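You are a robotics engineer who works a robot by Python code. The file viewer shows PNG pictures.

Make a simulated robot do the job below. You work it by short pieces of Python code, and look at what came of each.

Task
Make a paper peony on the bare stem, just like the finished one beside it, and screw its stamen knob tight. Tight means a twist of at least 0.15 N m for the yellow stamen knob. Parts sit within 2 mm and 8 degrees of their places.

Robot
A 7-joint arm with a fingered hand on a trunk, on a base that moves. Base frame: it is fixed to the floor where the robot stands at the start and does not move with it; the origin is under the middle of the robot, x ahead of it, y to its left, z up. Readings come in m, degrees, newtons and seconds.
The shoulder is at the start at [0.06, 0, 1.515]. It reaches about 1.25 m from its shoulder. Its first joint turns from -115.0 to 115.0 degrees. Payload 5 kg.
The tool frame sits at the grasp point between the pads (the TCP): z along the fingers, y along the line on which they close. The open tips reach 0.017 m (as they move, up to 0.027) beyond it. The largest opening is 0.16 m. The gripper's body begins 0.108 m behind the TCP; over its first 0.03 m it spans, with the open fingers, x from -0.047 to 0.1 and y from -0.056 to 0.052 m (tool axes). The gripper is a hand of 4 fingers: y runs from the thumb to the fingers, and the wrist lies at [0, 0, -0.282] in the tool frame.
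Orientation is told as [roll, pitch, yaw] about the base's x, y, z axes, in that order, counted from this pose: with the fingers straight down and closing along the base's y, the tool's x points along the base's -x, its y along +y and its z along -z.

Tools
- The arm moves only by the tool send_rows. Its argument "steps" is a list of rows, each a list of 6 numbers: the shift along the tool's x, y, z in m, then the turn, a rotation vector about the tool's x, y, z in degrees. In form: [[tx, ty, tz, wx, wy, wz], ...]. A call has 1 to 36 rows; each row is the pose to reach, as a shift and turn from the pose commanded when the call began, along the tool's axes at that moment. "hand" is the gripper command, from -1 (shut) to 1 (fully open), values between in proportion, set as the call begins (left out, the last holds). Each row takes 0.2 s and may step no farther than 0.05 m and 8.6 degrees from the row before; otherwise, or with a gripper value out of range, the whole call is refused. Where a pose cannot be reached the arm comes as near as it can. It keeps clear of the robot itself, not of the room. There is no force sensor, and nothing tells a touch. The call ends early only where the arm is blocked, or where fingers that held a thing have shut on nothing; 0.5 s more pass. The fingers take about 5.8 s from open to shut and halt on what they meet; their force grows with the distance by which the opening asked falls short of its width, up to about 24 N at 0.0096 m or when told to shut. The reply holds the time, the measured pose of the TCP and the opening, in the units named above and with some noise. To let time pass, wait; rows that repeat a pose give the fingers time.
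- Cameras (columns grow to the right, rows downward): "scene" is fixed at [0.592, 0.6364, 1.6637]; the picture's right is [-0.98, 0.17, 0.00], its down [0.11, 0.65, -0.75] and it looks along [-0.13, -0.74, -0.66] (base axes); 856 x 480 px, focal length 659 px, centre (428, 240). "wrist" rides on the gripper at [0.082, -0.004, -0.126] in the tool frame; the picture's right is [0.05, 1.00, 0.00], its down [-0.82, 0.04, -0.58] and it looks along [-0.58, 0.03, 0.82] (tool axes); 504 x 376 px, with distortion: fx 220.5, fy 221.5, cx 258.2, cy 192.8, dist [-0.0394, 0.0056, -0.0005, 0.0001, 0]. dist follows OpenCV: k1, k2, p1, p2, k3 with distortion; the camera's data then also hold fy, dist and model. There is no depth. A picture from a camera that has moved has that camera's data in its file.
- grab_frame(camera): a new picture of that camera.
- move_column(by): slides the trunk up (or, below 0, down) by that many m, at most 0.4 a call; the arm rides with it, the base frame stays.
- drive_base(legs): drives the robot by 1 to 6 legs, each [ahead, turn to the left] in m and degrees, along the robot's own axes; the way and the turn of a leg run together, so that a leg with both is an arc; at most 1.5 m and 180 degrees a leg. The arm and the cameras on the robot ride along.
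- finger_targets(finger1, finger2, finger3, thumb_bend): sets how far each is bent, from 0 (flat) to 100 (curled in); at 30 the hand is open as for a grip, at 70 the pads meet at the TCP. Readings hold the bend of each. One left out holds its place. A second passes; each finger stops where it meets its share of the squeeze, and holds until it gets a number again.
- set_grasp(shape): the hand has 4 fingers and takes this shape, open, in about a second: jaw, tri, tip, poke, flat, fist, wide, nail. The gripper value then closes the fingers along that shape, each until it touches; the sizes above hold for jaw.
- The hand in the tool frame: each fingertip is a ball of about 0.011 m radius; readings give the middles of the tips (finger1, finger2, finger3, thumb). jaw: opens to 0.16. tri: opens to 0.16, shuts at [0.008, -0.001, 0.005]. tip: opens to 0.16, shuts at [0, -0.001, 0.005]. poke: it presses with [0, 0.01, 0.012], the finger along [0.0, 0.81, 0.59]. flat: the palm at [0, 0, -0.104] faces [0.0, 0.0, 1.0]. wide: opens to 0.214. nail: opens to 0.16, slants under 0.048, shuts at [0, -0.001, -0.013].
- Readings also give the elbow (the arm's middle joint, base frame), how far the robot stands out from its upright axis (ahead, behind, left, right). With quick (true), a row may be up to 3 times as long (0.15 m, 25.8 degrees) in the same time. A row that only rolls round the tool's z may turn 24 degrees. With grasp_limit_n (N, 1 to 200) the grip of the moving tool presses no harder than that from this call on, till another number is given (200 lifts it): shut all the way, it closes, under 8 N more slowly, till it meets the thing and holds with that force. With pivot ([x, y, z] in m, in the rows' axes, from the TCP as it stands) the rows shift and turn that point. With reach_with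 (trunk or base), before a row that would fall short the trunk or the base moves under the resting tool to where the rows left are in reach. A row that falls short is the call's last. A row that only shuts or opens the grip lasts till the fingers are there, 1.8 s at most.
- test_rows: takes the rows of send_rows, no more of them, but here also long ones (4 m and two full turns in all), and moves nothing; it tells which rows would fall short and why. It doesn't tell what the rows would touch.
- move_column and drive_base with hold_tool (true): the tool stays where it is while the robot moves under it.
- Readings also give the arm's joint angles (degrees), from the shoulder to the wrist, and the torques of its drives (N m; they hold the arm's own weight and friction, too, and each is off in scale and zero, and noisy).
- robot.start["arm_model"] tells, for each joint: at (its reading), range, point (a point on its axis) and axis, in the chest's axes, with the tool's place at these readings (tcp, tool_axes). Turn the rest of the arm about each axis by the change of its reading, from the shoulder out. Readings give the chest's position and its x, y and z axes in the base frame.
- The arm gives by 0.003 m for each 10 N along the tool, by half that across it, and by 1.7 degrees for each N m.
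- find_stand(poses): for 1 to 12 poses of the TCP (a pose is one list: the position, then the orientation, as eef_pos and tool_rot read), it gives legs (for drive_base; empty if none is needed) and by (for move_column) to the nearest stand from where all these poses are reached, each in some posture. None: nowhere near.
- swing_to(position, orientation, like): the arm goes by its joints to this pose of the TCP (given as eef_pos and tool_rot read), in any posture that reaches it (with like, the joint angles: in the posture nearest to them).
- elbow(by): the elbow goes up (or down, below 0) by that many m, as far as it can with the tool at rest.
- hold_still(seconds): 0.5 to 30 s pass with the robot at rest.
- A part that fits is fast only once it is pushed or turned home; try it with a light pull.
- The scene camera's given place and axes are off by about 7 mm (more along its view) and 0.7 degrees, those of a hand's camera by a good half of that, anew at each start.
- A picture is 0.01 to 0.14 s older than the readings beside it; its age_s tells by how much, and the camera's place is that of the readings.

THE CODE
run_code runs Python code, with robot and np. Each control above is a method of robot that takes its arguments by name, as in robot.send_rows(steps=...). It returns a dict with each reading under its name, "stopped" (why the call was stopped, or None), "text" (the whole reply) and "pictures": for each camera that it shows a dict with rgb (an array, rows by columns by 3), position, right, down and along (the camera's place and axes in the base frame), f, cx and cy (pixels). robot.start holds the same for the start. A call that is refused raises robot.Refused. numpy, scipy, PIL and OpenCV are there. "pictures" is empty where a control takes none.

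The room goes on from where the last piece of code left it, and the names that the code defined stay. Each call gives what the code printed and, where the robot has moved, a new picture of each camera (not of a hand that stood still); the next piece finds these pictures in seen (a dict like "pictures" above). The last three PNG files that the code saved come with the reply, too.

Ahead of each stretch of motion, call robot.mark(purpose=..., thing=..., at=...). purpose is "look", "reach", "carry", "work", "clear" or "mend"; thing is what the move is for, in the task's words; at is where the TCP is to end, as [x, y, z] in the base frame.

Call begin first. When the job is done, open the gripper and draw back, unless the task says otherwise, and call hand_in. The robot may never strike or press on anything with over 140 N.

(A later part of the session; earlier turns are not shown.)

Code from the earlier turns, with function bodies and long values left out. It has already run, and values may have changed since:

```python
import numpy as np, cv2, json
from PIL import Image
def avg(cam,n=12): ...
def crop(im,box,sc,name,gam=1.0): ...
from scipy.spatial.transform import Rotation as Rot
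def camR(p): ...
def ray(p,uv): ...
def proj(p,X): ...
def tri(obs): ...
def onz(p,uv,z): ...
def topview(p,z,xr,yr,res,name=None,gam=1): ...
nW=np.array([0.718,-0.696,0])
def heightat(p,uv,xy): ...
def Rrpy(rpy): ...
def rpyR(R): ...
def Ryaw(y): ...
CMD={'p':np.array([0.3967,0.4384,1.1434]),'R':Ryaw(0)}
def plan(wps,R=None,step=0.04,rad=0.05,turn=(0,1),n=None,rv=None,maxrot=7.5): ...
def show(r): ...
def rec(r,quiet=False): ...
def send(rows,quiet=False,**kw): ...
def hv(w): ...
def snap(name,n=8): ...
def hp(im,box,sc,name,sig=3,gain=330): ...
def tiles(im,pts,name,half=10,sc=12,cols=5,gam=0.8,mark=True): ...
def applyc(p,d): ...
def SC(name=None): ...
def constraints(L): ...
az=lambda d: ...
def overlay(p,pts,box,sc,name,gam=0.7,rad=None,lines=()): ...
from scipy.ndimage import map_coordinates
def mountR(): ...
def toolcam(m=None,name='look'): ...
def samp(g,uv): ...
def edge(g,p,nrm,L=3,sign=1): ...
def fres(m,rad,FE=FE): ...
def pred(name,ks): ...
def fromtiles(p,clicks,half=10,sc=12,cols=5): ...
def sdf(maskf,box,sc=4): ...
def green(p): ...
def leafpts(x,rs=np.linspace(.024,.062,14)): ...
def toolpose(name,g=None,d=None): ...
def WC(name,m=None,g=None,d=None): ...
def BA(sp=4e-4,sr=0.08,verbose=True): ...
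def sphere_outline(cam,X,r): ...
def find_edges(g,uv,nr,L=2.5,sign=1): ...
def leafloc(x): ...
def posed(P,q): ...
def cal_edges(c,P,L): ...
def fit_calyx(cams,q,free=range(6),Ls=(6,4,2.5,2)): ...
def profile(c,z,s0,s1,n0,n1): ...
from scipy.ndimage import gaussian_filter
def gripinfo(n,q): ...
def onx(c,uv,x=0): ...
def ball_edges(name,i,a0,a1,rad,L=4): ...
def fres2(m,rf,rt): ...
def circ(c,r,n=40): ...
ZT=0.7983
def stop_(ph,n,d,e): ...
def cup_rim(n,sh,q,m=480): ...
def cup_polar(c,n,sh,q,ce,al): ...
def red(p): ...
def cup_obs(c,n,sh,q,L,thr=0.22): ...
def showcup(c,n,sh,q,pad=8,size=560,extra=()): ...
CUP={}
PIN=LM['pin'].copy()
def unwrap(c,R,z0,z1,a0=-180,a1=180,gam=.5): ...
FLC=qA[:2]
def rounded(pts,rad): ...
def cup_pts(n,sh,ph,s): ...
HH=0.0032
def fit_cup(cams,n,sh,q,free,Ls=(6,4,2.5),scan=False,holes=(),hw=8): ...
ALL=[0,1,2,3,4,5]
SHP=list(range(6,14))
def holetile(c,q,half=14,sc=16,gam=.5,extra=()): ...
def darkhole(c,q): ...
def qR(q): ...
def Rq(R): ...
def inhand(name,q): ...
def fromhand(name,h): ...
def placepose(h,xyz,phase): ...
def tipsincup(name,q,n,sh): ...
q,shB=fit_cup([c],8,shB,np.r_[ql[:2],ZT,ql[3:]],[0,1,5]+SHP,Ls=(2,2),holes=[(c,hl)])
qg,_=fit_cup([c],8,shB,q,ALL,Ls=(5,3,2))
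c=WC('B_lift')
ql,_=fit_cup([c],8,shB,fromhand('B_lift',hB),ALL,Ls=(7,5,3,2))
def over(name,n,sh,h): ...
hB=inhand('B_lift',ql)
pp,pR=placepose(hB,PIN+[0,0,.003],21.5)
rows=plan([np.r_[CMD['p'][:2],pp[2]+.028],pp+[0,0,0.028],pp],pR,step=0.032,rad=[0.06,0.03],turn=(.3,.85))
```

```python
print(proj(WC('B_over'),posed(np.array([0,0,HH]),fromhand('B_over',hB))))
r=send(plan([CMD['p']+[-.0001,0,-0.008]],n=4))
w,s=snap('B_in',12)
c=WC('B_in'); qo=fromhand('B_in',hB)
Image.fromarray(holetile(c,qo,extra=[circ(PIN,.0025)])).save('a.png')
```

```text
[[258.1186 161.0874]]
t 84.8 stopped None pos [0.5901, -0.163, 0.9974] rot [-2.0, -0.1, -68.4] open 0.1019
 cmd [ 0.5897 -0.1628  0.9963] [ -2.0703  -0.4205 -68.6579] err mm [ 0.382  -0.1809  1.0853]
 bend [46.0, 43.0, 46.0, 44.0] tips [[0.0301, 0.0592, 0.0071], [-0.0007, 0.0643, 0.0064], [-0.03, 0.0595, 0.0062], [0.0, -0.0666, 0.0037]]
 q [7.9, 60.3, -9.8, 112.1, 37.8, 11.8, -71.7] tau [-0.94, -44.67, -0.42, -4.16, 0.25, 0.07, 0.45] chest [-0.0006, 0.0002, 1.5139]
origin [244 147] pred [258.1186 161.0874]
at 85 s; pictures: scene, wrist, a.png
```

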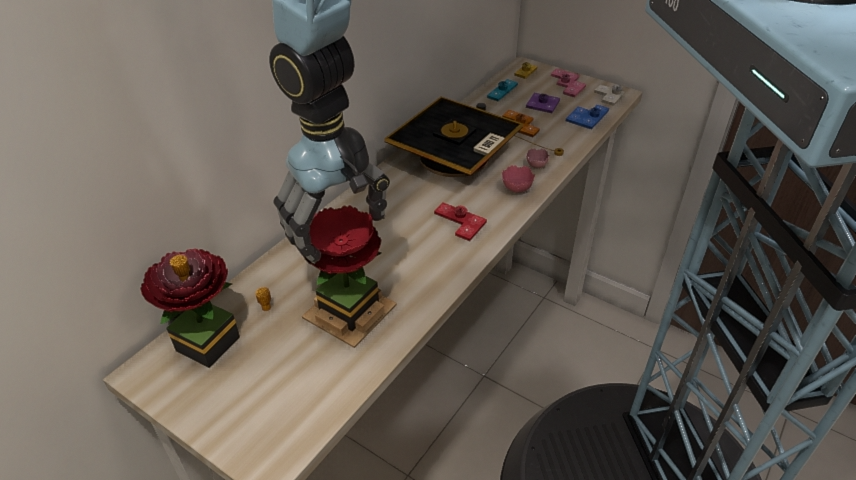

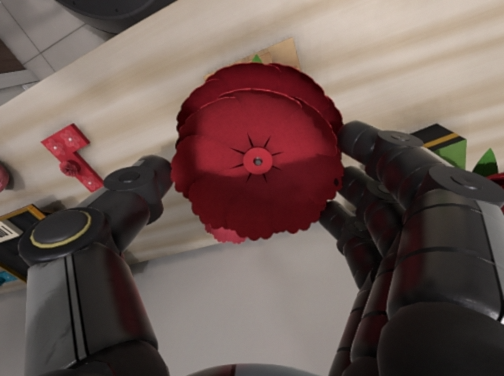

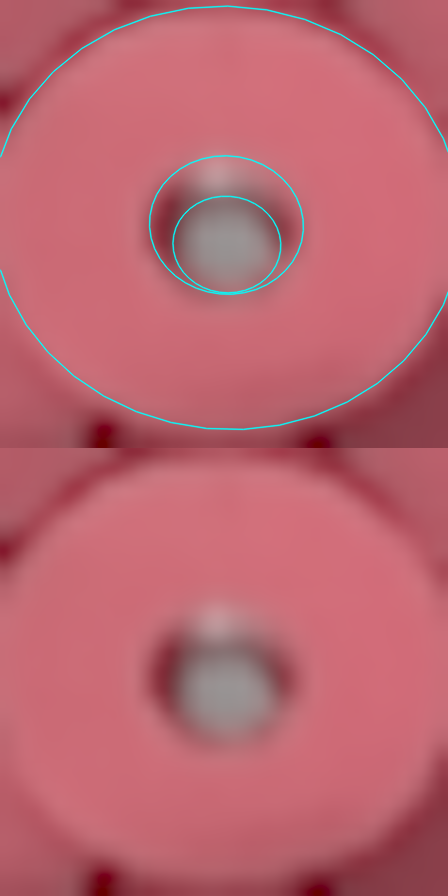

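```python
r=send(plan([CMD['p']+[0,0,-0.010]],n=3),quiet=True)
robot.mark(purpose='clear',thing='second petal ring of the paper peony',at=[CMD['p'][0],CMD['p'][1],1.02])
r=send([[0]*6],hand=hv(0.122),grasp_limit_n=200)
w,s=snap('B_rel',12)
c=WC('B_rel'); qBs=np.r_[PIN[:2],0.9416,0,0,21.5]
Image.fromarray(np.hstack([showcup(c,8,shB,qBs,size=700,pad=25),showcup(SC('B_rel'),8,shB,qBs,size=700,pad=14)])).save('a.png')
def polar(c,ce,z,r0,r1,name=None,gam=.6):
    ph=np.radians(np.linspace(0,360,1440,endpoint=False)); rr=np.linspace(r1,r0,100)
    zz=z(rr)[:,None] if callable(z) else z
    P=np.stack(np.broadcast_arrays(ce[0]+rr[:,None]*np.cos(ph),ce[1]+rr[:,None]*np.sin(ph),zz),-1)
    uv=(proj(c,P.reshape(-1,3)).reshape(100,-1,2)-.5).astype(np.float32); return cv2.remap(c['rgbf'],uv[...,0],uv[...,1],cv2.INTER_CUBIC)
def slitphase(c,ce,zbase,n):
    im=polar(c,ce,zbase+.0015,.0125,.017); g=np.log(im[...,0]+5).mean(0); g=np.abs(g-gaussian_filter(g,30,mode='wrap')); ph=np.radians(np.arange(1440)/4)
    gg=gaussian_filter(g,6,mode='wrap'); ps=np.arange(0,360/n,.25); sc=[np.sqrt(gg[(np.round((p+np.arange(n)*360/n)*4).astype(int))%1440]).sum() for p in ps]
    return (ps[np.argmax(sc)]+180/n)%(360/n)
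print('phase',slitphase(c,PIN,.9416,8),slitphase(WC('B_in'),PIN,.9645,8))
Image.fromarray(holetile(c,qBs,half=20,sc=11,extra=[circ(PIN,.0025)])).save('b.png')
```

```text
t 87.3 stopped None pos [0.5897, -0.1633, 0.9881] rot [-2.0, -0.2, -68.4] open 0.121
 cmd [ 0.5897 -0.1628  0.9863] [ -2.0703  -0.4205 -68.6579] err mm [-0.018  -0.4809  1.7853]
 bend [40.0, 39.0, 40.0, 40.0] tips [[0.0306, 0.0707, 0.0076], [0.0003, 0.0714, 0.0066], [-0.0294, 0.0716, 0.0071], [0.0001, -0.0734, 0.0033]]
 q [8.4, 61.5, -9.3, 111.5, 37.7, 11.1, -71.7] tau [-1.12, -44.45, -0.21, -4.87, 0.2, 0.23, 0.39] chest [-0.0007, 0.0003, 1.5139]
phase 23.5 21.75
origin [239 134] pred [258.8582 153.5563]
at 87 s; pictures: scene, wrist, a.png, b.png
```

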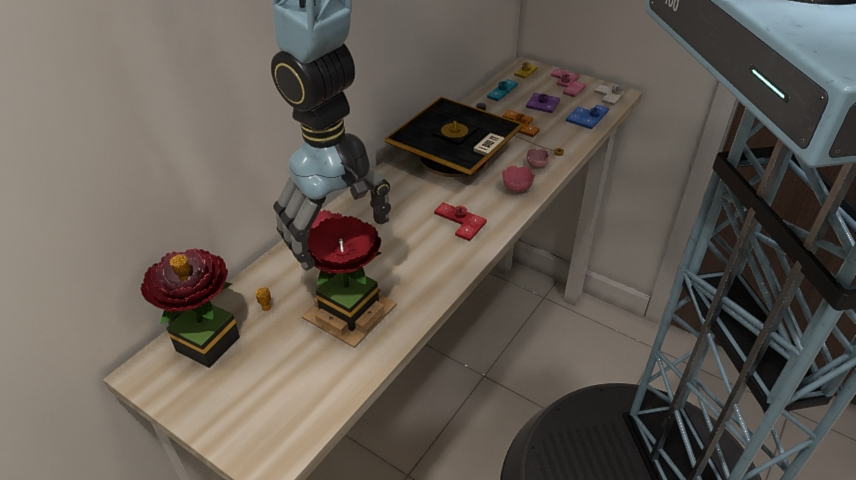

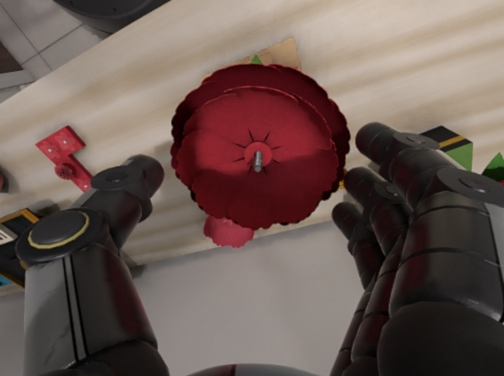

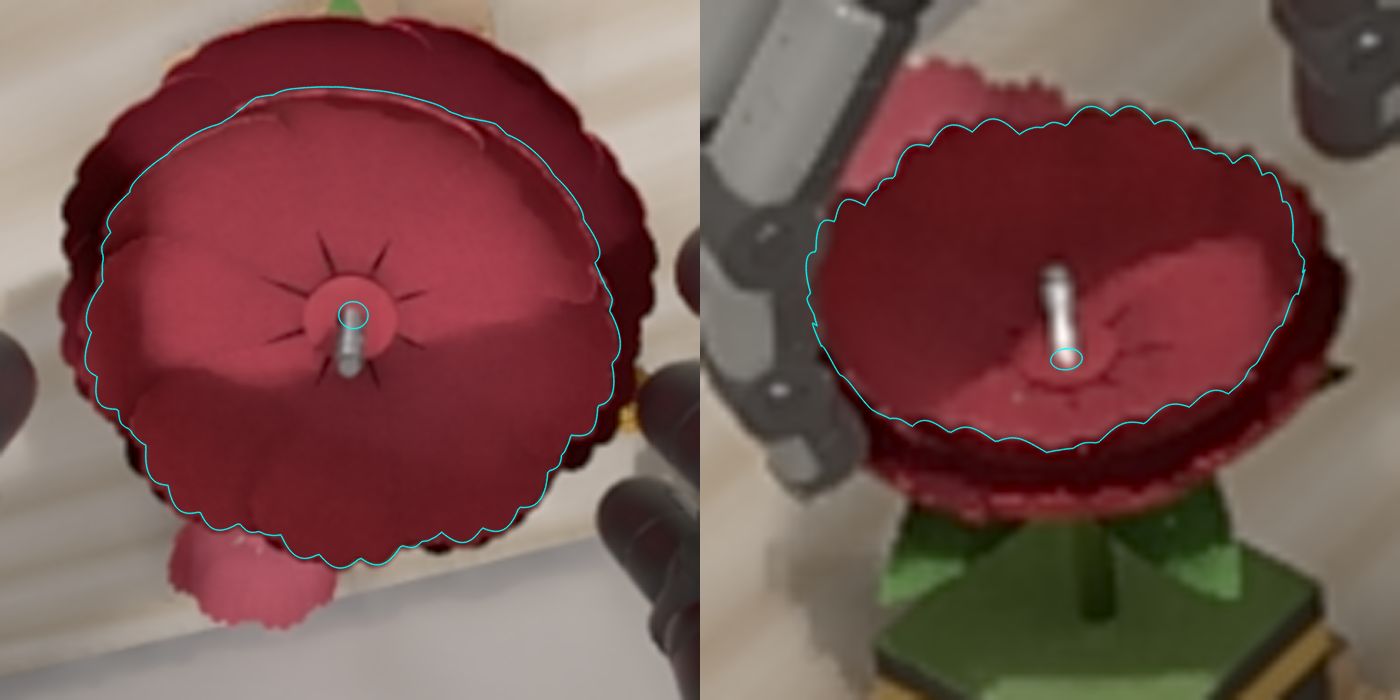

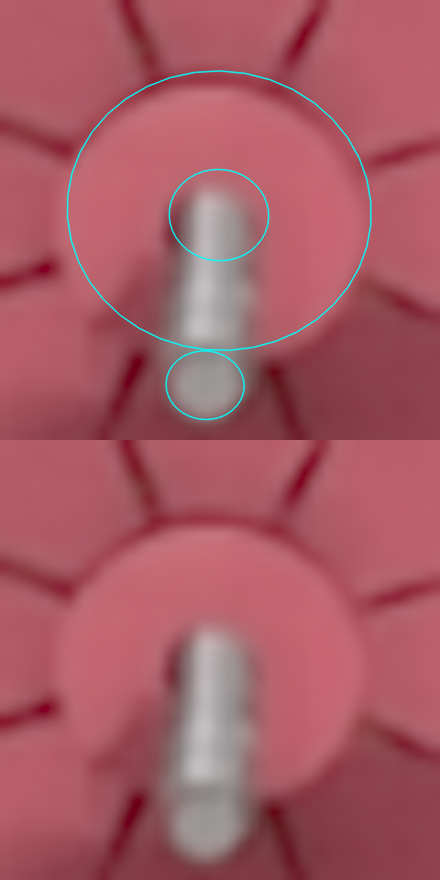

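```python
q,shC=fit_cup([SC(),WC('look'),WC('B_low'),WC('A_pre'),WC('B_pre')],7,list(CUP['C']['sh'])+[.0009,-.0004,.495],CUP['C']['q'],[0,1,5]+SHP[:5],Ls=(2.5,2)); CUP['C']=dict(n=7,q=q,sh=shC)
qA,_=fit_cup([SC(),WC('look')],9,CUP['A']['sh'],[*FLC,.933,0,0,11.2],[0,1,2,5],Ls=(2,1.5,1.5)); FLC=qA[:2]; zb=qA[2]
def rimscan(c,n,sh,z,azr,dzs=(-.002,-.001,0,.001,.002)):
    g=np.log(c['rgbf']+6); best=[]
    G=[cv2.resize(g[...,k],None,fx=4,fy=4,interpolation=cv2.INTER_CUBIC) for k in range(3)]
    sm=lambda uv: np.stack([map_coordinates(a,[uv[:,1]*4-.5,uv[:,0]*4-.5],order=1) for a in G],1)
    ph=np.radians(np.arange(*azr,.5))
    for p in np.arange(0,360/n,1.):
        for dz in dzs:
            P=posed(cup_pts(n,sh,ph-np.radians(p),1.),np.r_[FLC,z+dz,0,0,p])
            a=sm(proj(c,P-[0,0,.0013]))-sm(proj(c,P+[0,0,.0013])); best.append((np.tanh(a.mean(1)/.15).mean(),p,dz))
    best.sort(reverse=True); return [(round(b[0],3),round((b[1]-51.2)%(360/n),1),b[2]) for b in best[:4]]
for k,i in [('B',1),('C',2)]:
    for c,azr in [(WC('look'),(-120,30)),(SC(),(55,160)),(SC(),(-140,0))]:
        print(k,azr,np.array(rimscan(c,CUP[k]['n'],CUP[k]['sh'],zb+.003*i,azr)).tolist())
```

```text
fit q [ 0.6221 -0.3689  0.7983  0.      0.      4.784 ] sh [ 0.0434  0.0376 99.9325  0.1623  0.0608  0.0009 -0.0004  0.495 ] med 0.31 [208, 184, 61, 61, 182] []
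fit q [ 0.8337 -0.1317  0.9328  0.      0.     11.3875]  med 0.26 [186, 236] []
B (-120, 30) [[0.42899999022483826, 10.8, -0.002], [0.41999998688697815, 11.8, -0.002], [0.3009999990463257, 12.8, -0.002], [0.2919999957084656, 9.8, -0.002]]
B (55, 160) [[0.6570000052452087, 21.8, 0.002], [0.6520000100135803, 20.8, 0.002], [0.628000020980835, 22.8, 0.002], [0.5830000042915344, 23.8, 0.002]]
B (-140, 0) [[0.05999999865889549, 27.8, -0.002], [0.05999999865889549, 26.8, -0.002], [0.04100000113248825, 28.8, -0.002], [0.027000000700354576, 25.8, -0.002]]
C (-120, 30) [[0.4099999964237213, 10.2, -0.001], [0.39800000190734863, 11.2, -0.001], [0.3840000033378601, 9.2, -0.001], [0.37299999594688416, 12.2, -0.001]]
C (55, 160) [[0.24400000274181366, 46.2, 0.002], [0.23899999260902405, 45.2, 0.002], [0.22100000083446503, 47.2, 0.002], [0.1770000010728836, 48.2, 0.002]]
C (-140, 0) [[0.20600000023841858, 41.2, -0.001], [0.20000000298023224, 42.2, -0.001], [0.19099999964237213, 14.2, -0.002], [0.1899999976158142, 15.2, -0.002]]
at 87 s; pictures: none, as the robot has not moved
```

```python
def unwrap2(c,n,sh,z,ce,a0,a1,phase=None,gam=.5,W=1400,Hh=130):
    ph=np.radians(np.linspace(a0,a1,W)); zz=np.linspace(sh[1]+.008,sh[1]-.018,Hh); R=sh[0]
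    P=np.stack(np.broadcast_arrays(ce[0]+R*np.cos(ph)[None],ce[1]+R*np.sin(ph)[None],z+zz[:,None]),-1)
    uv=(proj(c,P.reshape(-1,3)).reshape(Hh,-1,2)-.5).astype(np.float32)
    im=cv2.remap(c['rgbf'],uv[...,0],uv[...,1],cv2.INTER_CUBIC); im=np.log(np.clip(im,0,255)+8); m=np.median(im.reshape(-1,3),0)
    im=np.ascontiguousarray(np.clip(120+(im-m)*170,0,255).astype(np.uint8))
    for a in range(a0,a1,10):
        x=int((a-a0)/(a1-a0)*W); cv2.line(im,(x,Hh-8),(x,Hh),(0,255,255),1); cv2.putText(im,str(a),(x+2,Hh-2),0,.35,(0,255,255),1)
    if phase is not None:
        zt=cup_pts(n,sh,ph-np.radians(phase),1.)[:,2]; y=(zz[0]-zt)/(zz[0]-zz[-1])*Hh
        for x in range(0,W,7): im[int(y[x]),x]=(255,255,0)
    return im
o=[]
for k,i,ph in [('B',1,51.3+22),('C',2,51.3+44)]:
    for c,azr in [(WC('look'),(-140,50)),(SC(),(10,200))]: o.append(unwrap2(c,CUP[k]['n'],CUP[k]['sh'],zb+.003*i,FLC,*azr,ph,Hh=200))
Image.fromarray(np.vstack(o)).save('a.png')
```

```text
at 87 s; pictures: a.png
```

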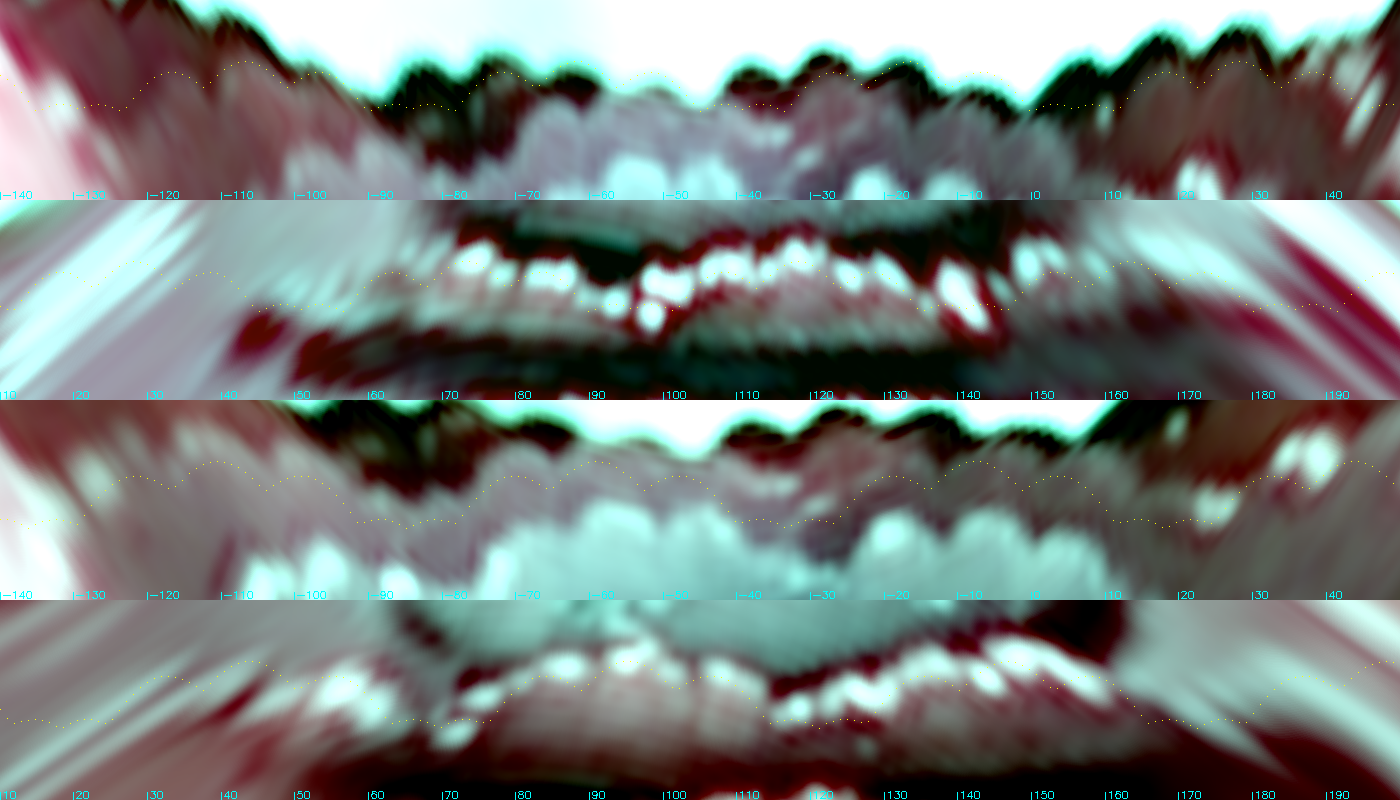

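```python
C=CUP['C']['q'][:2]; RC=Ryaw(-44)@Rot.from_euler('x',-1.2,degrees=True).as_matrix(); gz=ZT+.030+.0052
robot.mark(purpose='reach',thing='third petal ring of the paper peony',at=[*C,gz])
rows=plan([np.r_[CMD['p'][:2],1.035],np.r_[C-nW[:2]*.012,1.02],np.r_[C-nW[:2]*.008,0.94]],RC,step=0.036,rad=[0.03,0.05],turn=(.1,.7))
r=send(rows)
w,s=snap('C_pre')
c=WC('C_pre'); q,_=fit_cup([c],7,shC,CUP['C']['q'],[0,1,5],Ls=(4,2))
Image.fromarray(showcup(c,7,shC,q,size=800,pad=40)).save('a.png')
crop(s['rgbf'],(220,0,440,300),4,'b.png',.7)
```

```text
t 90.2 stopped None pos [0.6162, -0.3648, 0.9408] rot [1.3, 0.2, -44.0] open 0.1208
 cmd [ 0.6163 -0.3633  0.94  ] [  1.2   0.  -44. ] err mm [-0.1248 -1.4562  0.8   ]
 bend [40.0, 39.0, 40.0, 40.0] tips [[0.0306, 0.0707, 0.0076], [0.0003, 0.0714, 0.0066], [-0.0294, 0.0716, 0.0071], [0.0001, -0.0734, 0.0033]]
 q [28.8, 70.0, -6.5, 92.6, 23.5, 18.9, -99.5] tau [-0.94, -49.74, -0.43, -7.06, 0.32, 0.15, 0.41] chest [-0.0009, 0.0001, 1.5143]
fit q [ 0.6237 -0.3696  0.7983  0.      0.      4.7356]  med 0.38 [236] []
at 90 s; pictures: scene, wrist, a.png, b.png
```

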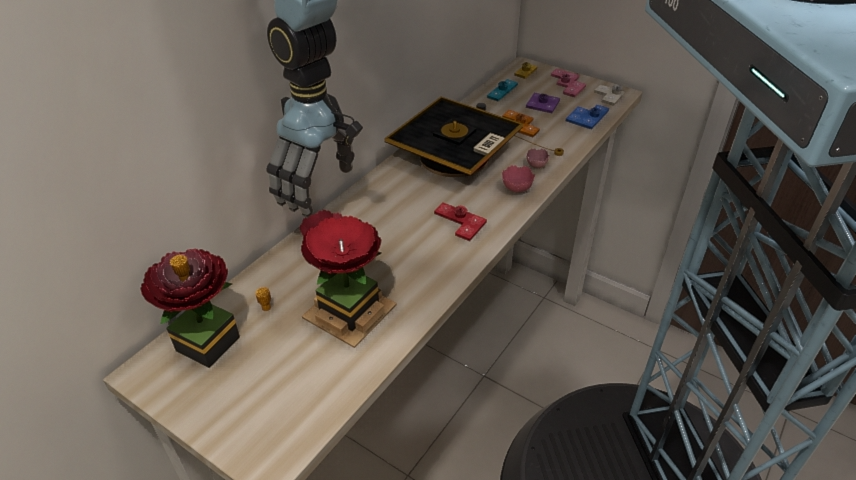

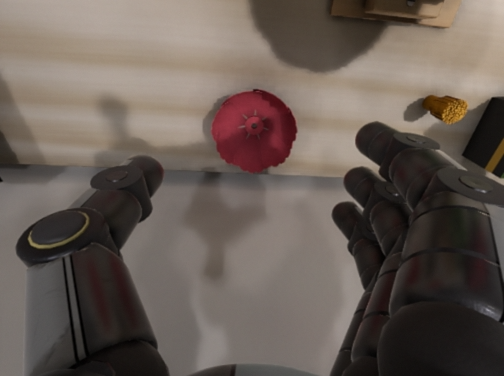

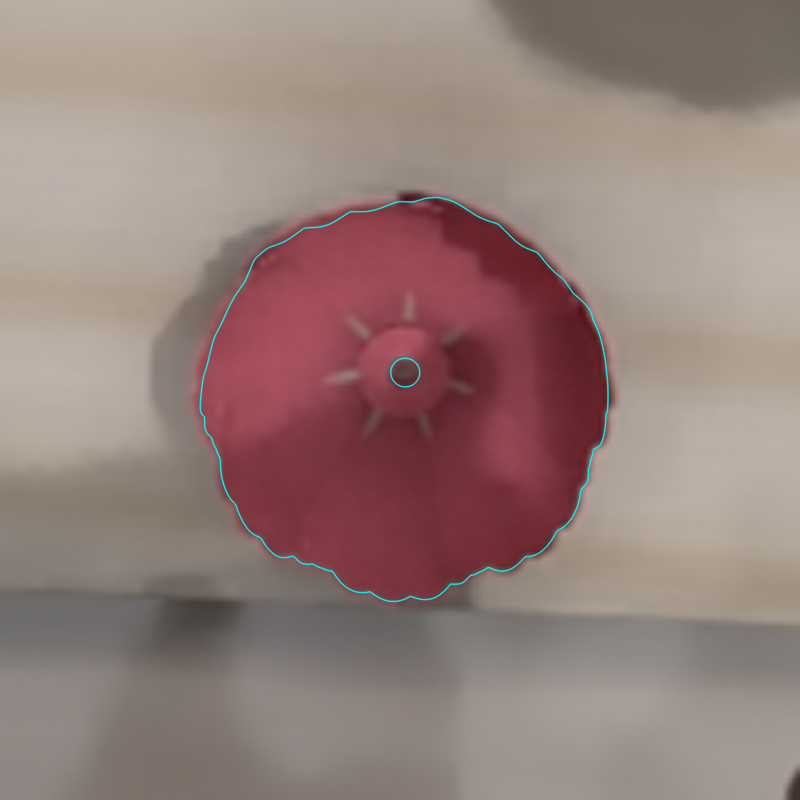

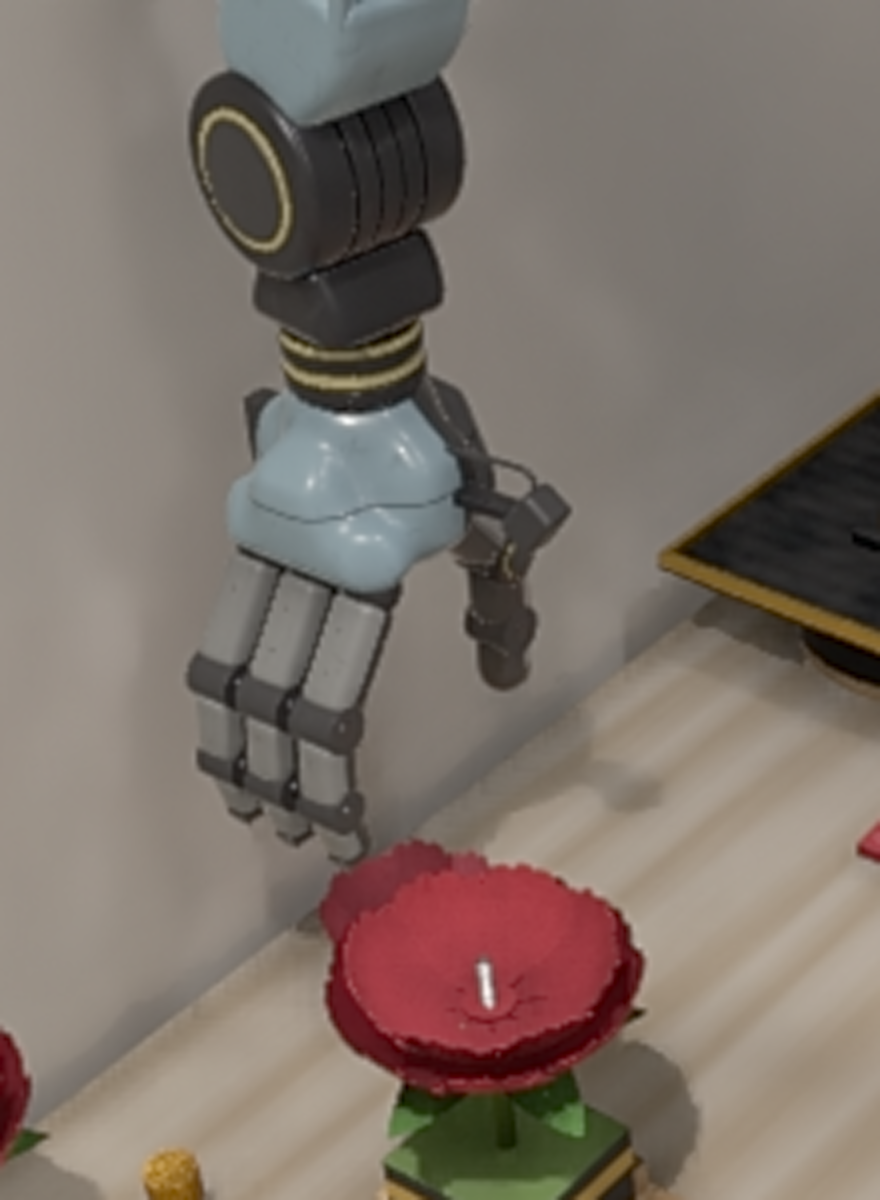

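```python
print('table edge n',onz(c,(330,176),ZT)@nW)
q,shC=fit_cup([SC(),WC('look'),c],7,shC,q,[0,1,5]+SHP,Ls=(2.5,2)); CUP['C']=dict(n=7,q=q,sh=shC)
q,_=fit_cup([c],7,shC,q,[0,1,5],Ls=(2,))
r=send(plan([np.r_[q[:2],0.88],np.r_[q[:2],gz]],step=0.022),hand=hv(0.102))
w,s=snap('C_low')
c=WC('C_low'); ql,_=fit_cup([c],7,shC,q,[0,1,2,5],Ls=(4,2))
hl,dr=darkhole(c,ql); print(hl,dr)
q,shC=fit_cup([c],7,shC,np.r_[ql[:2],ZT,ql[3:]],[0,1,5]+SHP,Ls=(2,2),holes=[(c,hl)]); CUP['C']=dict(n=7,q=q,sh=shC)
Image.fromarray(showcup(c,7,shC,q,size=900,pad=40)).save('a.png'); tipsincup('C_low',q,7,shC)
Image.fromarray(holetile(c,q)).save('b.png')
```

```text
table edge n 0.7716066057624137
fit q [ 0.6227 -0.3689  0.7983  0.      0.      4.1501] sh [ 0.0445  0.037  95.2133  0.1144  0.0645  0.0004  0.0008  0.4924] med 0.41 [205, 180, 231] []
fit q [ 0.6236 -0.3696  0.7983  0.      0.      5.264 ]  med 0.28 [225] []
t 92.1 stopped None pos [0.6234, -0.3716, 0.8346] rot [1.3, 0.1, -44.0] open 0.1011
 cmd [ 0.6236 -0.3696  0.8335] [  1.2   0.  -44. ] err mm [-0.2155 -2.0047  1.1   ]
 bend [45.0, 45.0, 45.0, 45.0] tips [[0.03, 0.0615, 0.006], [-0.0002, 0.0604, 0.0058], [-0.03, 0.0611, 0.0059], [0.0003, -0.0634, 0.0043]]
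 q [30.0, 81.8, -5.3, 81.6, 22.1, 17.7, -98.0] tau [-0.77, -51.44, 0.88, -6.66, 0.33, 0.09, 0.49] chest [-0.0008, 0.0001, 1.5143]
fit q [ 0.6238 -0.3687  0.7978  0.      0.      4.7795]  med 0.69 [197] []
[255.2168 159.0065] -0.034591433103580774
fit q [ 0.6232 -0.3689  0.7983  0.      0.      6.0617] sh [ 0.0447  0.037  82.7917  0.1404  0.0504  0.0011 -0.0008  0.5   ] med 0.32 [204] [array([ 0.08, -0.  ])]
C_low 0 rho 68.0 z 30.5 rel az 14.0 dist 23.1 at rho 45.2 z 33.7
C_low 1 rho 60.3 z 30.6 rel az -12.4 dist 16.6 at rho 44.0 z 33.7
C_low 2 rho 68.3 z 30.5 rel az 13.2 dist 23.4 at rho 45.2 z 34.1
C_low 3 rho 63.5 z 29.6 rel az 14.6 dist 18.8 at rho 45.1 z 32.9
origin [241 145] pred [255.2985 159.0051]
at 92 s; pictures: scene, wrist, a.png, b.png
```

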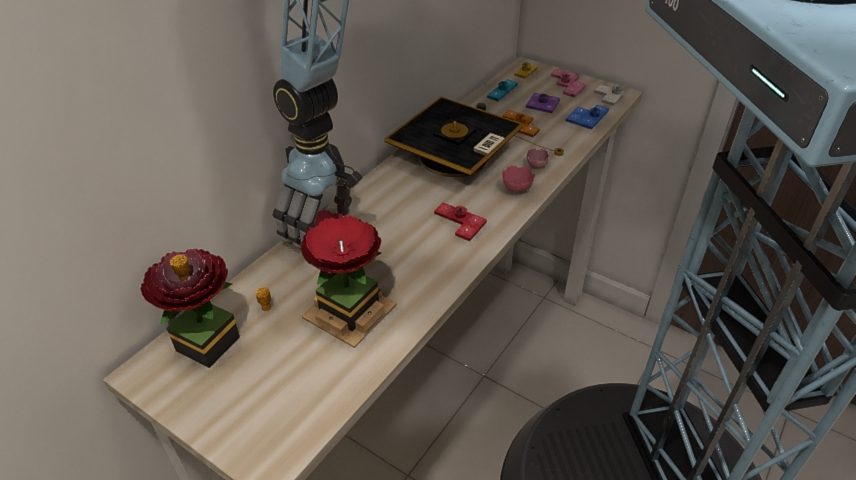

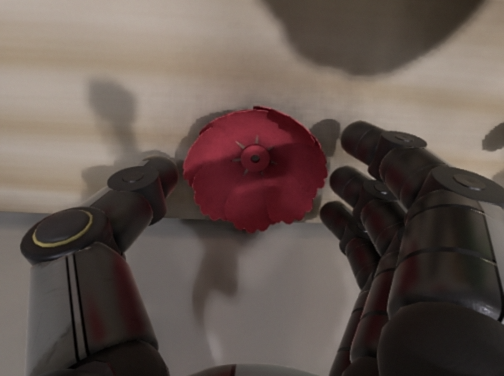

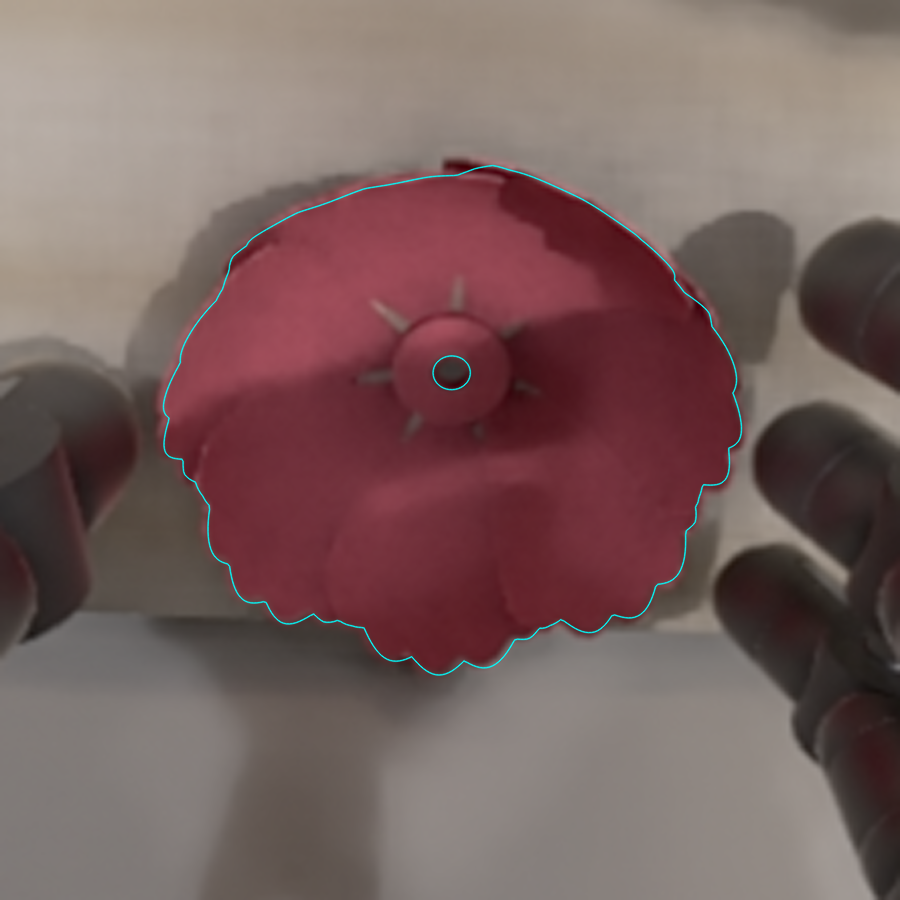

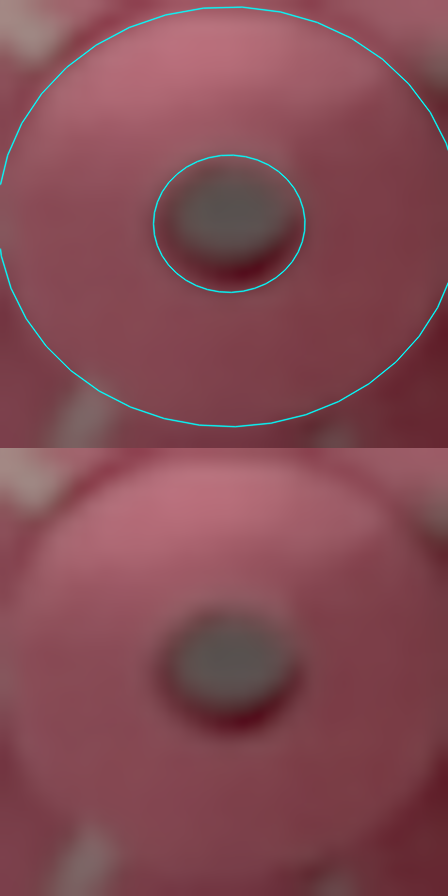

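```python
r=send([[0]*6],hand=hv(0.066),grasp_limit_n=4)
w,s=snap('C_grip')
c=WC('C_grip'); qg,_=fit_cup([c],7,shC,q,ALL,Ls=(5,3,2)); tipsincup('C_grip',qg,7,shC)
hC=inhand('C_grip',qg)
if np.hypot(*qg[3:5])<6:
    robot.mark(purpose='carry',thing='third petal ring of the paper peony',at=[PIN[0],PIN[1],0.993])
    r=send([np.r_[np.array([0,0,z])@CMD['R'],0,0,0] for z in (0.0005,0.002,0.006,0.012,0.02)])
    w,s=snap('C_lift')
    c=WC('C_lift'); ql,_=fit_cup([c],7,shC,fromhand('C_lift',hC),ALL,Ls=(7,5,3,2)); tipsincup('C_lift',ql,7,shC)
    Image.fromarray(showcup(c,7,shC,ql,size=900,pad=40)).save('a.png'); Image.fromarray(holetile(c,ql)).save('b.png')
```

```text
t 93.5 stopped None pos [0.6234, -0.3714, 0.8346] rot [1.4, 0.1, -44.0] open 0.0837
 cmd [ 0.6236 -0.3696  0.8335] [  1.2   0.  -44. ] err mm [-0.2155 -1.8047  1.1   ]
 bend [51.0, 49.0, 51.0, 48.0] tips [[0.0298, 0.0491, 0.0072], [0.0003, 0.0531, 0.0053], [-0.0292, 0.0492, 0.0071], [0.0002, -0.0575, 0.0033]]
 q [30.0, 81.8, -5.3, 81.7, 22.1, 17.6, -98.0] tau [-1.38, -50.82, 0.39, -6.03, 0.22, 0.19, 0.4] chest [-0.0007, 0.0001, 1.5142]
fit q [ 0.6231 -0.3686  0.7989  1.6409 -0.5888  5.4411]  med 0.27 [168] []
C_grip 0 rho 57.5 z 26.7 rel az 19.5 dist 13.3 at rho 44.7 z 29.8
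C_grip 1 rho 53.7 z 28.9 rel az -11.3 dist 10.4 at rho 43.5 z 31.2
C_grip 2 rho 58.0 z 27.5 rel az 9.6 dist 14.3 at rho 44.3 z 31.1
C_grip 3 rho 56.9 z 31.7 rel az 15.3 dist 11.9 at rho 45.1 z 33.3
t 95.0 stopped None pos [0.6237, -0.3676, 0.8542] rot [1.4, 0.1, -44.0] open 0.0835
 cmd [ 0.6236 -0.3696  0.8535] [  1.2   0.  -44. ] err mm [0.0845 1.9953 0.7   ]
 bend [51.0, 49.0, 51.0, 48.0] tips [[0.0298, 0.0483, 0.0068], [0.0003, 0.0531, 0.0053], [-0.0301, 0.0479, 0.0069], [0.0002, -0.0575, 0.0033]]
 q [30.0, 79.6, -5.2, 83.8, 21.8, 17.6, -97.9] tau [-1.57, -49.88, 0.53, -7.09, 0.21, 0.21, 0.56] chest [-0.0008, 0.0001, 1.5142]
fit q [ 0.6229 -0.3687  0.819   1.4949 -0.3866  5.6861]  med 0.31 [192] []
C_lift 0 rho 56.9 z 27.2 rel az 19.6 dist 12.6 at rho 44.7 z 29.8
C_lift 1 rho 53.7 z 29.0 rel az -11.6 dist 10.5 at rho 43.5 z 31.2
C_lift 2 rho 57.5 z 27.8 rel az 7.9 dist 13.8 at rho 44.1 z 30.8
C_lift 3 rho 56.9 z 31.3 rel az 15.1 dist 11.9 at rho 45.1 z 33.3
origin [241 145] pred [255.1257 159.016 ]
at 95 s; pictures: scene, wrist, a.png, b.png
```

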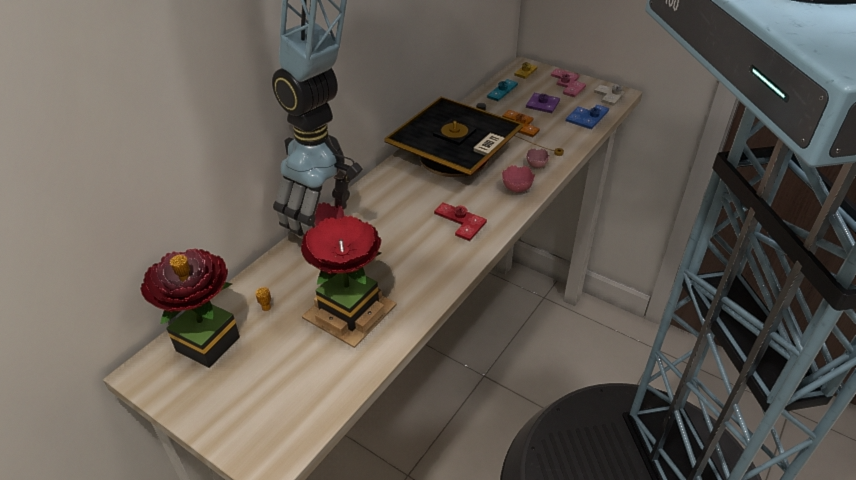

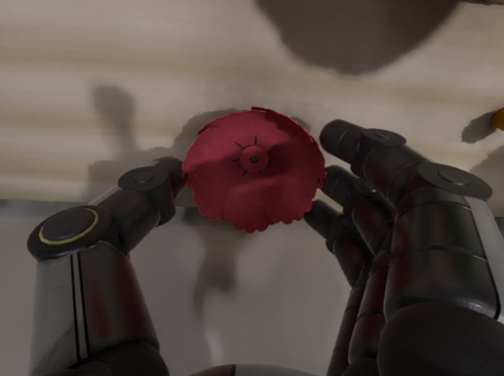

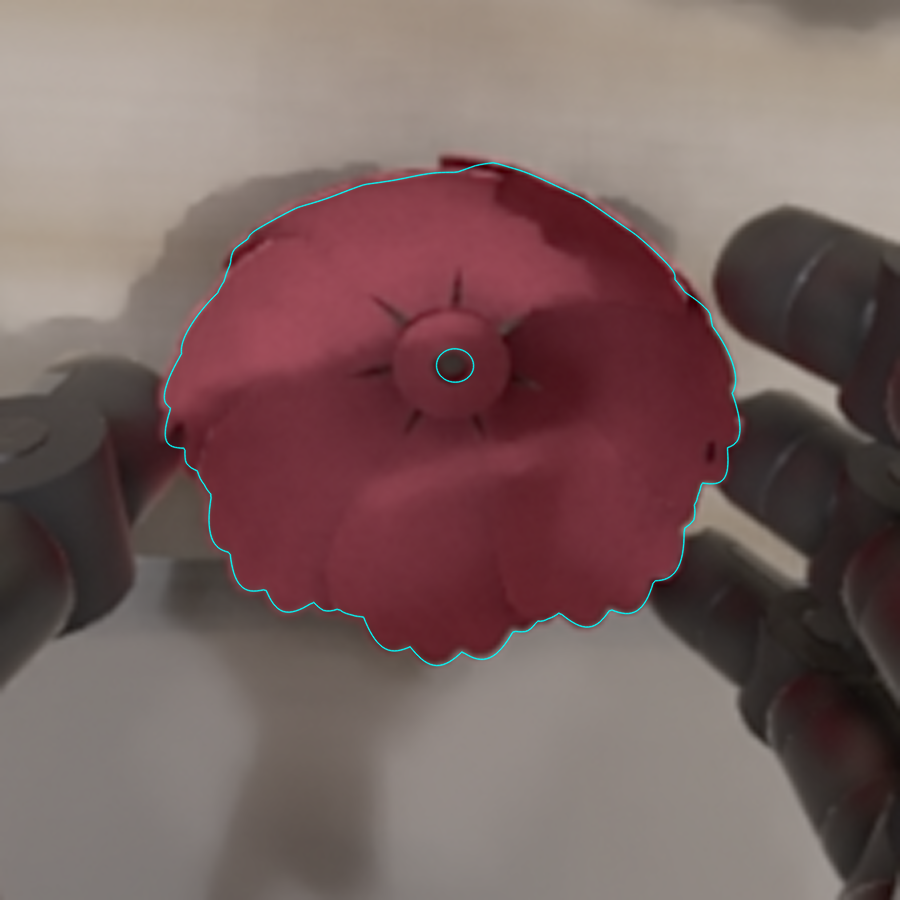

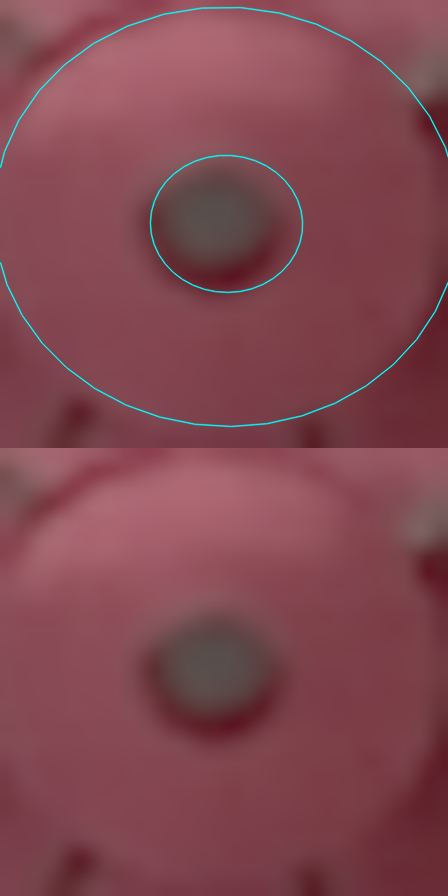

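```python
hl,dr=darkhole(c,ql); print(hl,dr)
ql,_=fit_cup([c],7,shC,ql,ALL,Ls=(2,2),holes=[(c,hl)]); hC=inhand('C_lift',ql)
print('slit phase',slitphase(c,ql,ql[2],7))
def over(name,n,sh,h):
    w,s=snap(name,12); c=WC(name); cs=SC(name)
    qo=fromhand(name,h); print('held',qo)
    qs,_=fit_cup([cs],n,sh,qo,[0,2],Ls=(2,1.5)); print('pin',PIN)
    a=holetile(c,qo,extra=[circ(PIN,.0025)]); b=holetile(cs,qo,half=8,sc=28,extra=[circ(PIN,.0025)])
    Image.fromarray(np.hstack([a,b])).save('a.png')
    Image.fromarray(np.hstack([showcup(c,n,sh,qo,size=700,pad=20),showcup(cs,n,sh,qo,size=700,pad=14)])).save('b.png')
    p=pred(name,['PN','PR']); tiles(w['rgbf'],p,'c.png')
    return qo,qs,p
pp,pR=placepose(hC,PIN+[0,0,.003],90.4-2*360/7); print(pp,rpyR(pR))
rows=plan([np.r_[CMD['p'][:2]-.01*nW[:2],pp[2]+.032],pp+[0,0,0.032],pp],pR,step=0.032,rad=[0.08,0.03],turn=(.3,.85))
r=send(rows)
qo,qs,p=over('C_over',7,shC,hC)
```

```text
[254.293  159.4198] -0.15096802163389866
fit q [ 0.6228 -0.3695  0.8188  0.3079 -0.1245  5.8107]  med 0.38 [192] [array([ 0.06, -0.03])]
slit phase 4.785714285714285
[ 0.5911 -0.1622  1.0071] [  0.9096  -0.1122 -62.2682]
t 98.8 stopped None pos [0.5921, -0.1616, 1.0088] rot [0.9, -0.1, -62.2] open 0.0835
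 cmd [ 0.5911 -0.1622  1.0071] [  0.9096  -0.1122 -62.2682] err mm [1.0294 0.6263 1.6828]
 bend [51.0, 49.0, 51.0, 48.0] tips [[0.0298, 0.0483, 0.0068], [0.0003, 0.0531, 0.0053], [-0.0301, 0.0479, 0.0069], [0.0002, -0.0575, 0.0033]]
 q [12.3, 58.6, -5.6, 113.7, 36.6, 8.9, -79.3] tau [-0.8, -44.48, 0.45, -3.86, 0.25, 0.25, 0.48] chest [-0.0004, -0.0004, 1.5168]
held [  0.5902  -0.162    0.9725   0.       0.     -12.4571]
fit q [  0.5904  -0.162    0.9716   0.       0.     -12.4571]  med 0.2 [92] []
pin [ 0.5902 -0.162   0.9695]
origin [240 145] pred [254.3537 159.3862]
origin [332 229] pred [340.4325 236.9432]
at 99 s; pictures: scene, wrist, a.png, b.png, c.png
```

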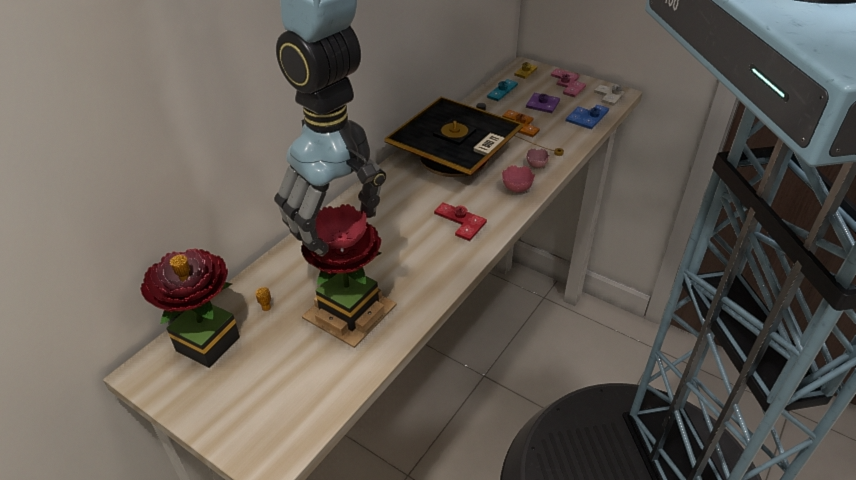

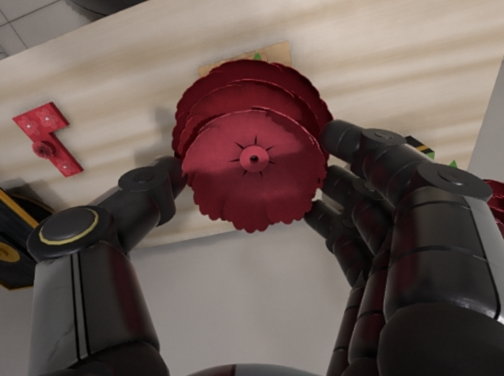

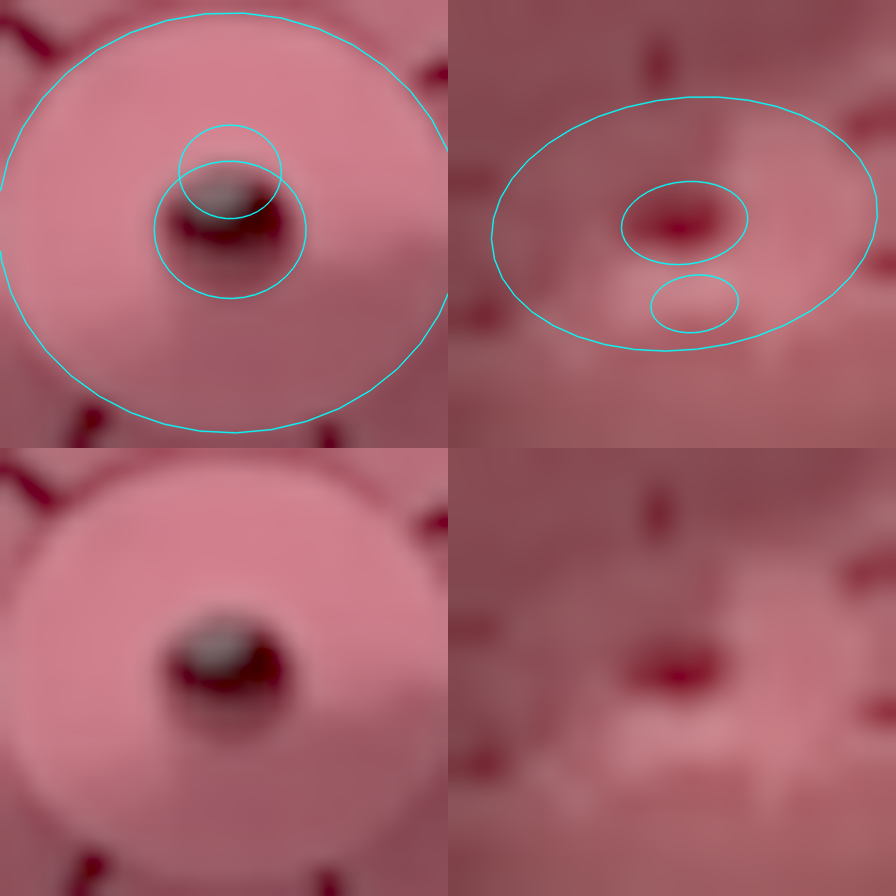

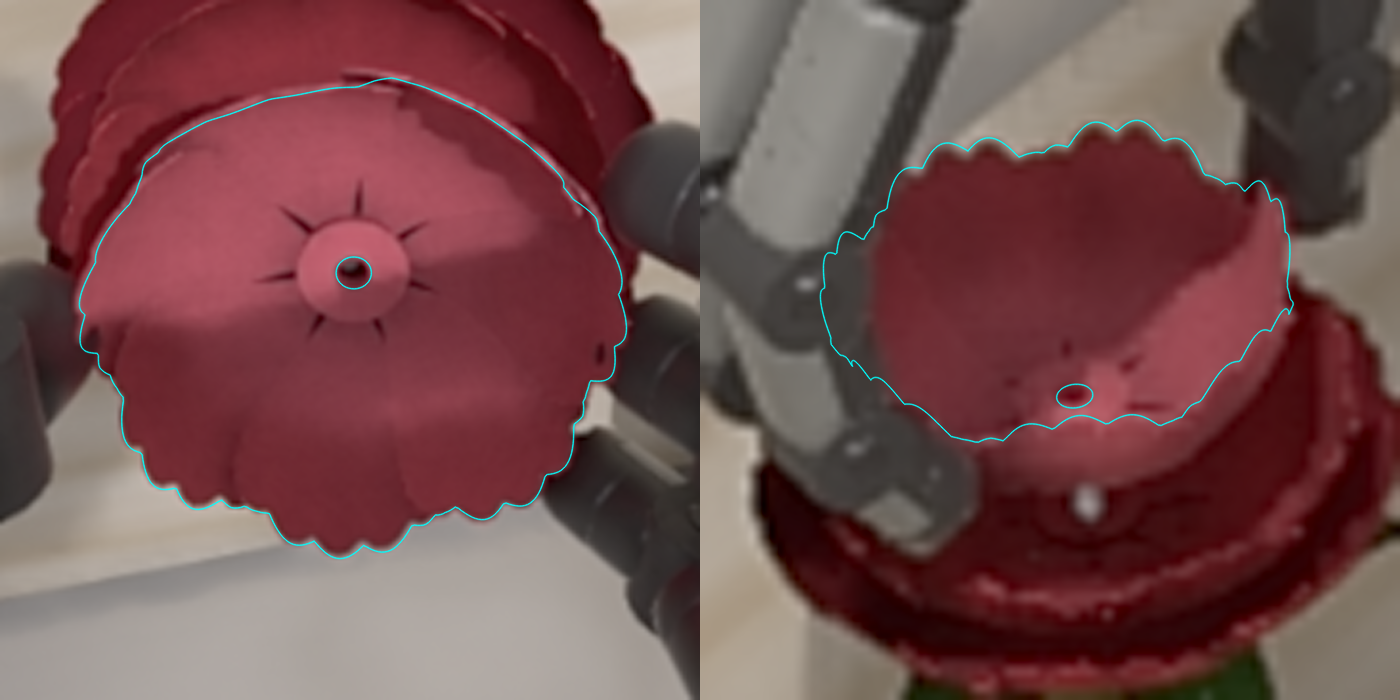

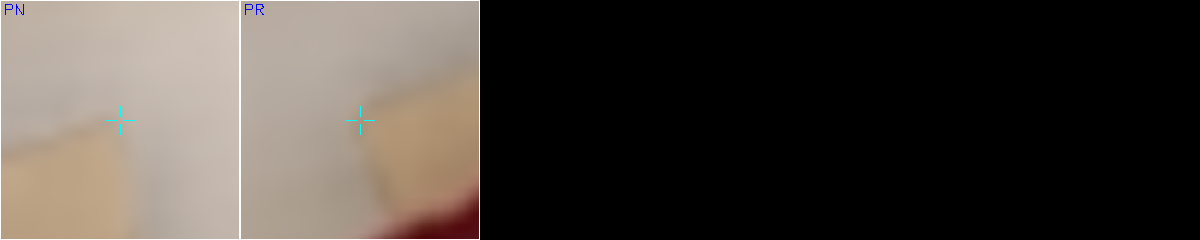

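```python
d=CMD['R']@[0,-.00045,0]; p0=CMD['p'].copy()
r=send(plan([p0+d+[0,0,-.001],p0+d+[0,0,-0.008]],n=4,rad=.001))
w,s=snap('C_in',12)
c=WC('C_in'); qo=fromhand('C_in',hC)
Image.fromarray(holetile(c,qo,extra=[circ(PIN,.0025)])).save('a.png')
```

```text
t 99.9 stopped None pos [0.5917, -0.1619, 0.9993] rot [0.8, 0.0, -62.1] open 0.0835
 cmd [ 0.5907 -0.1624  0.9991] [  0.9096  -0.1122 -62.2682] err mm [1.0277 0.5357 0.19  ]
 bend [51.0, 49.0, 51.0, 48.0] tips [[0.0298, 0.0483, 0.0068], [0.0003, 0.0531, 0.0053], [-0.0301, 0.0479, 0.0069], [0.0002, -0.0575, 0.0033]]
 q [12.9, 59.5, -5.1, 113.4, 36.5, 8.3, -79.5] tau [-0.79, -44.49, 0.34, -4.37, 0.26, 0.04, 0.51] chest [-0.0004, -0.0005, 1.5167]
origin [240 145] pred [254.3537 159.3862]
at 100 s; pictures: scene, wrist, a.png
```

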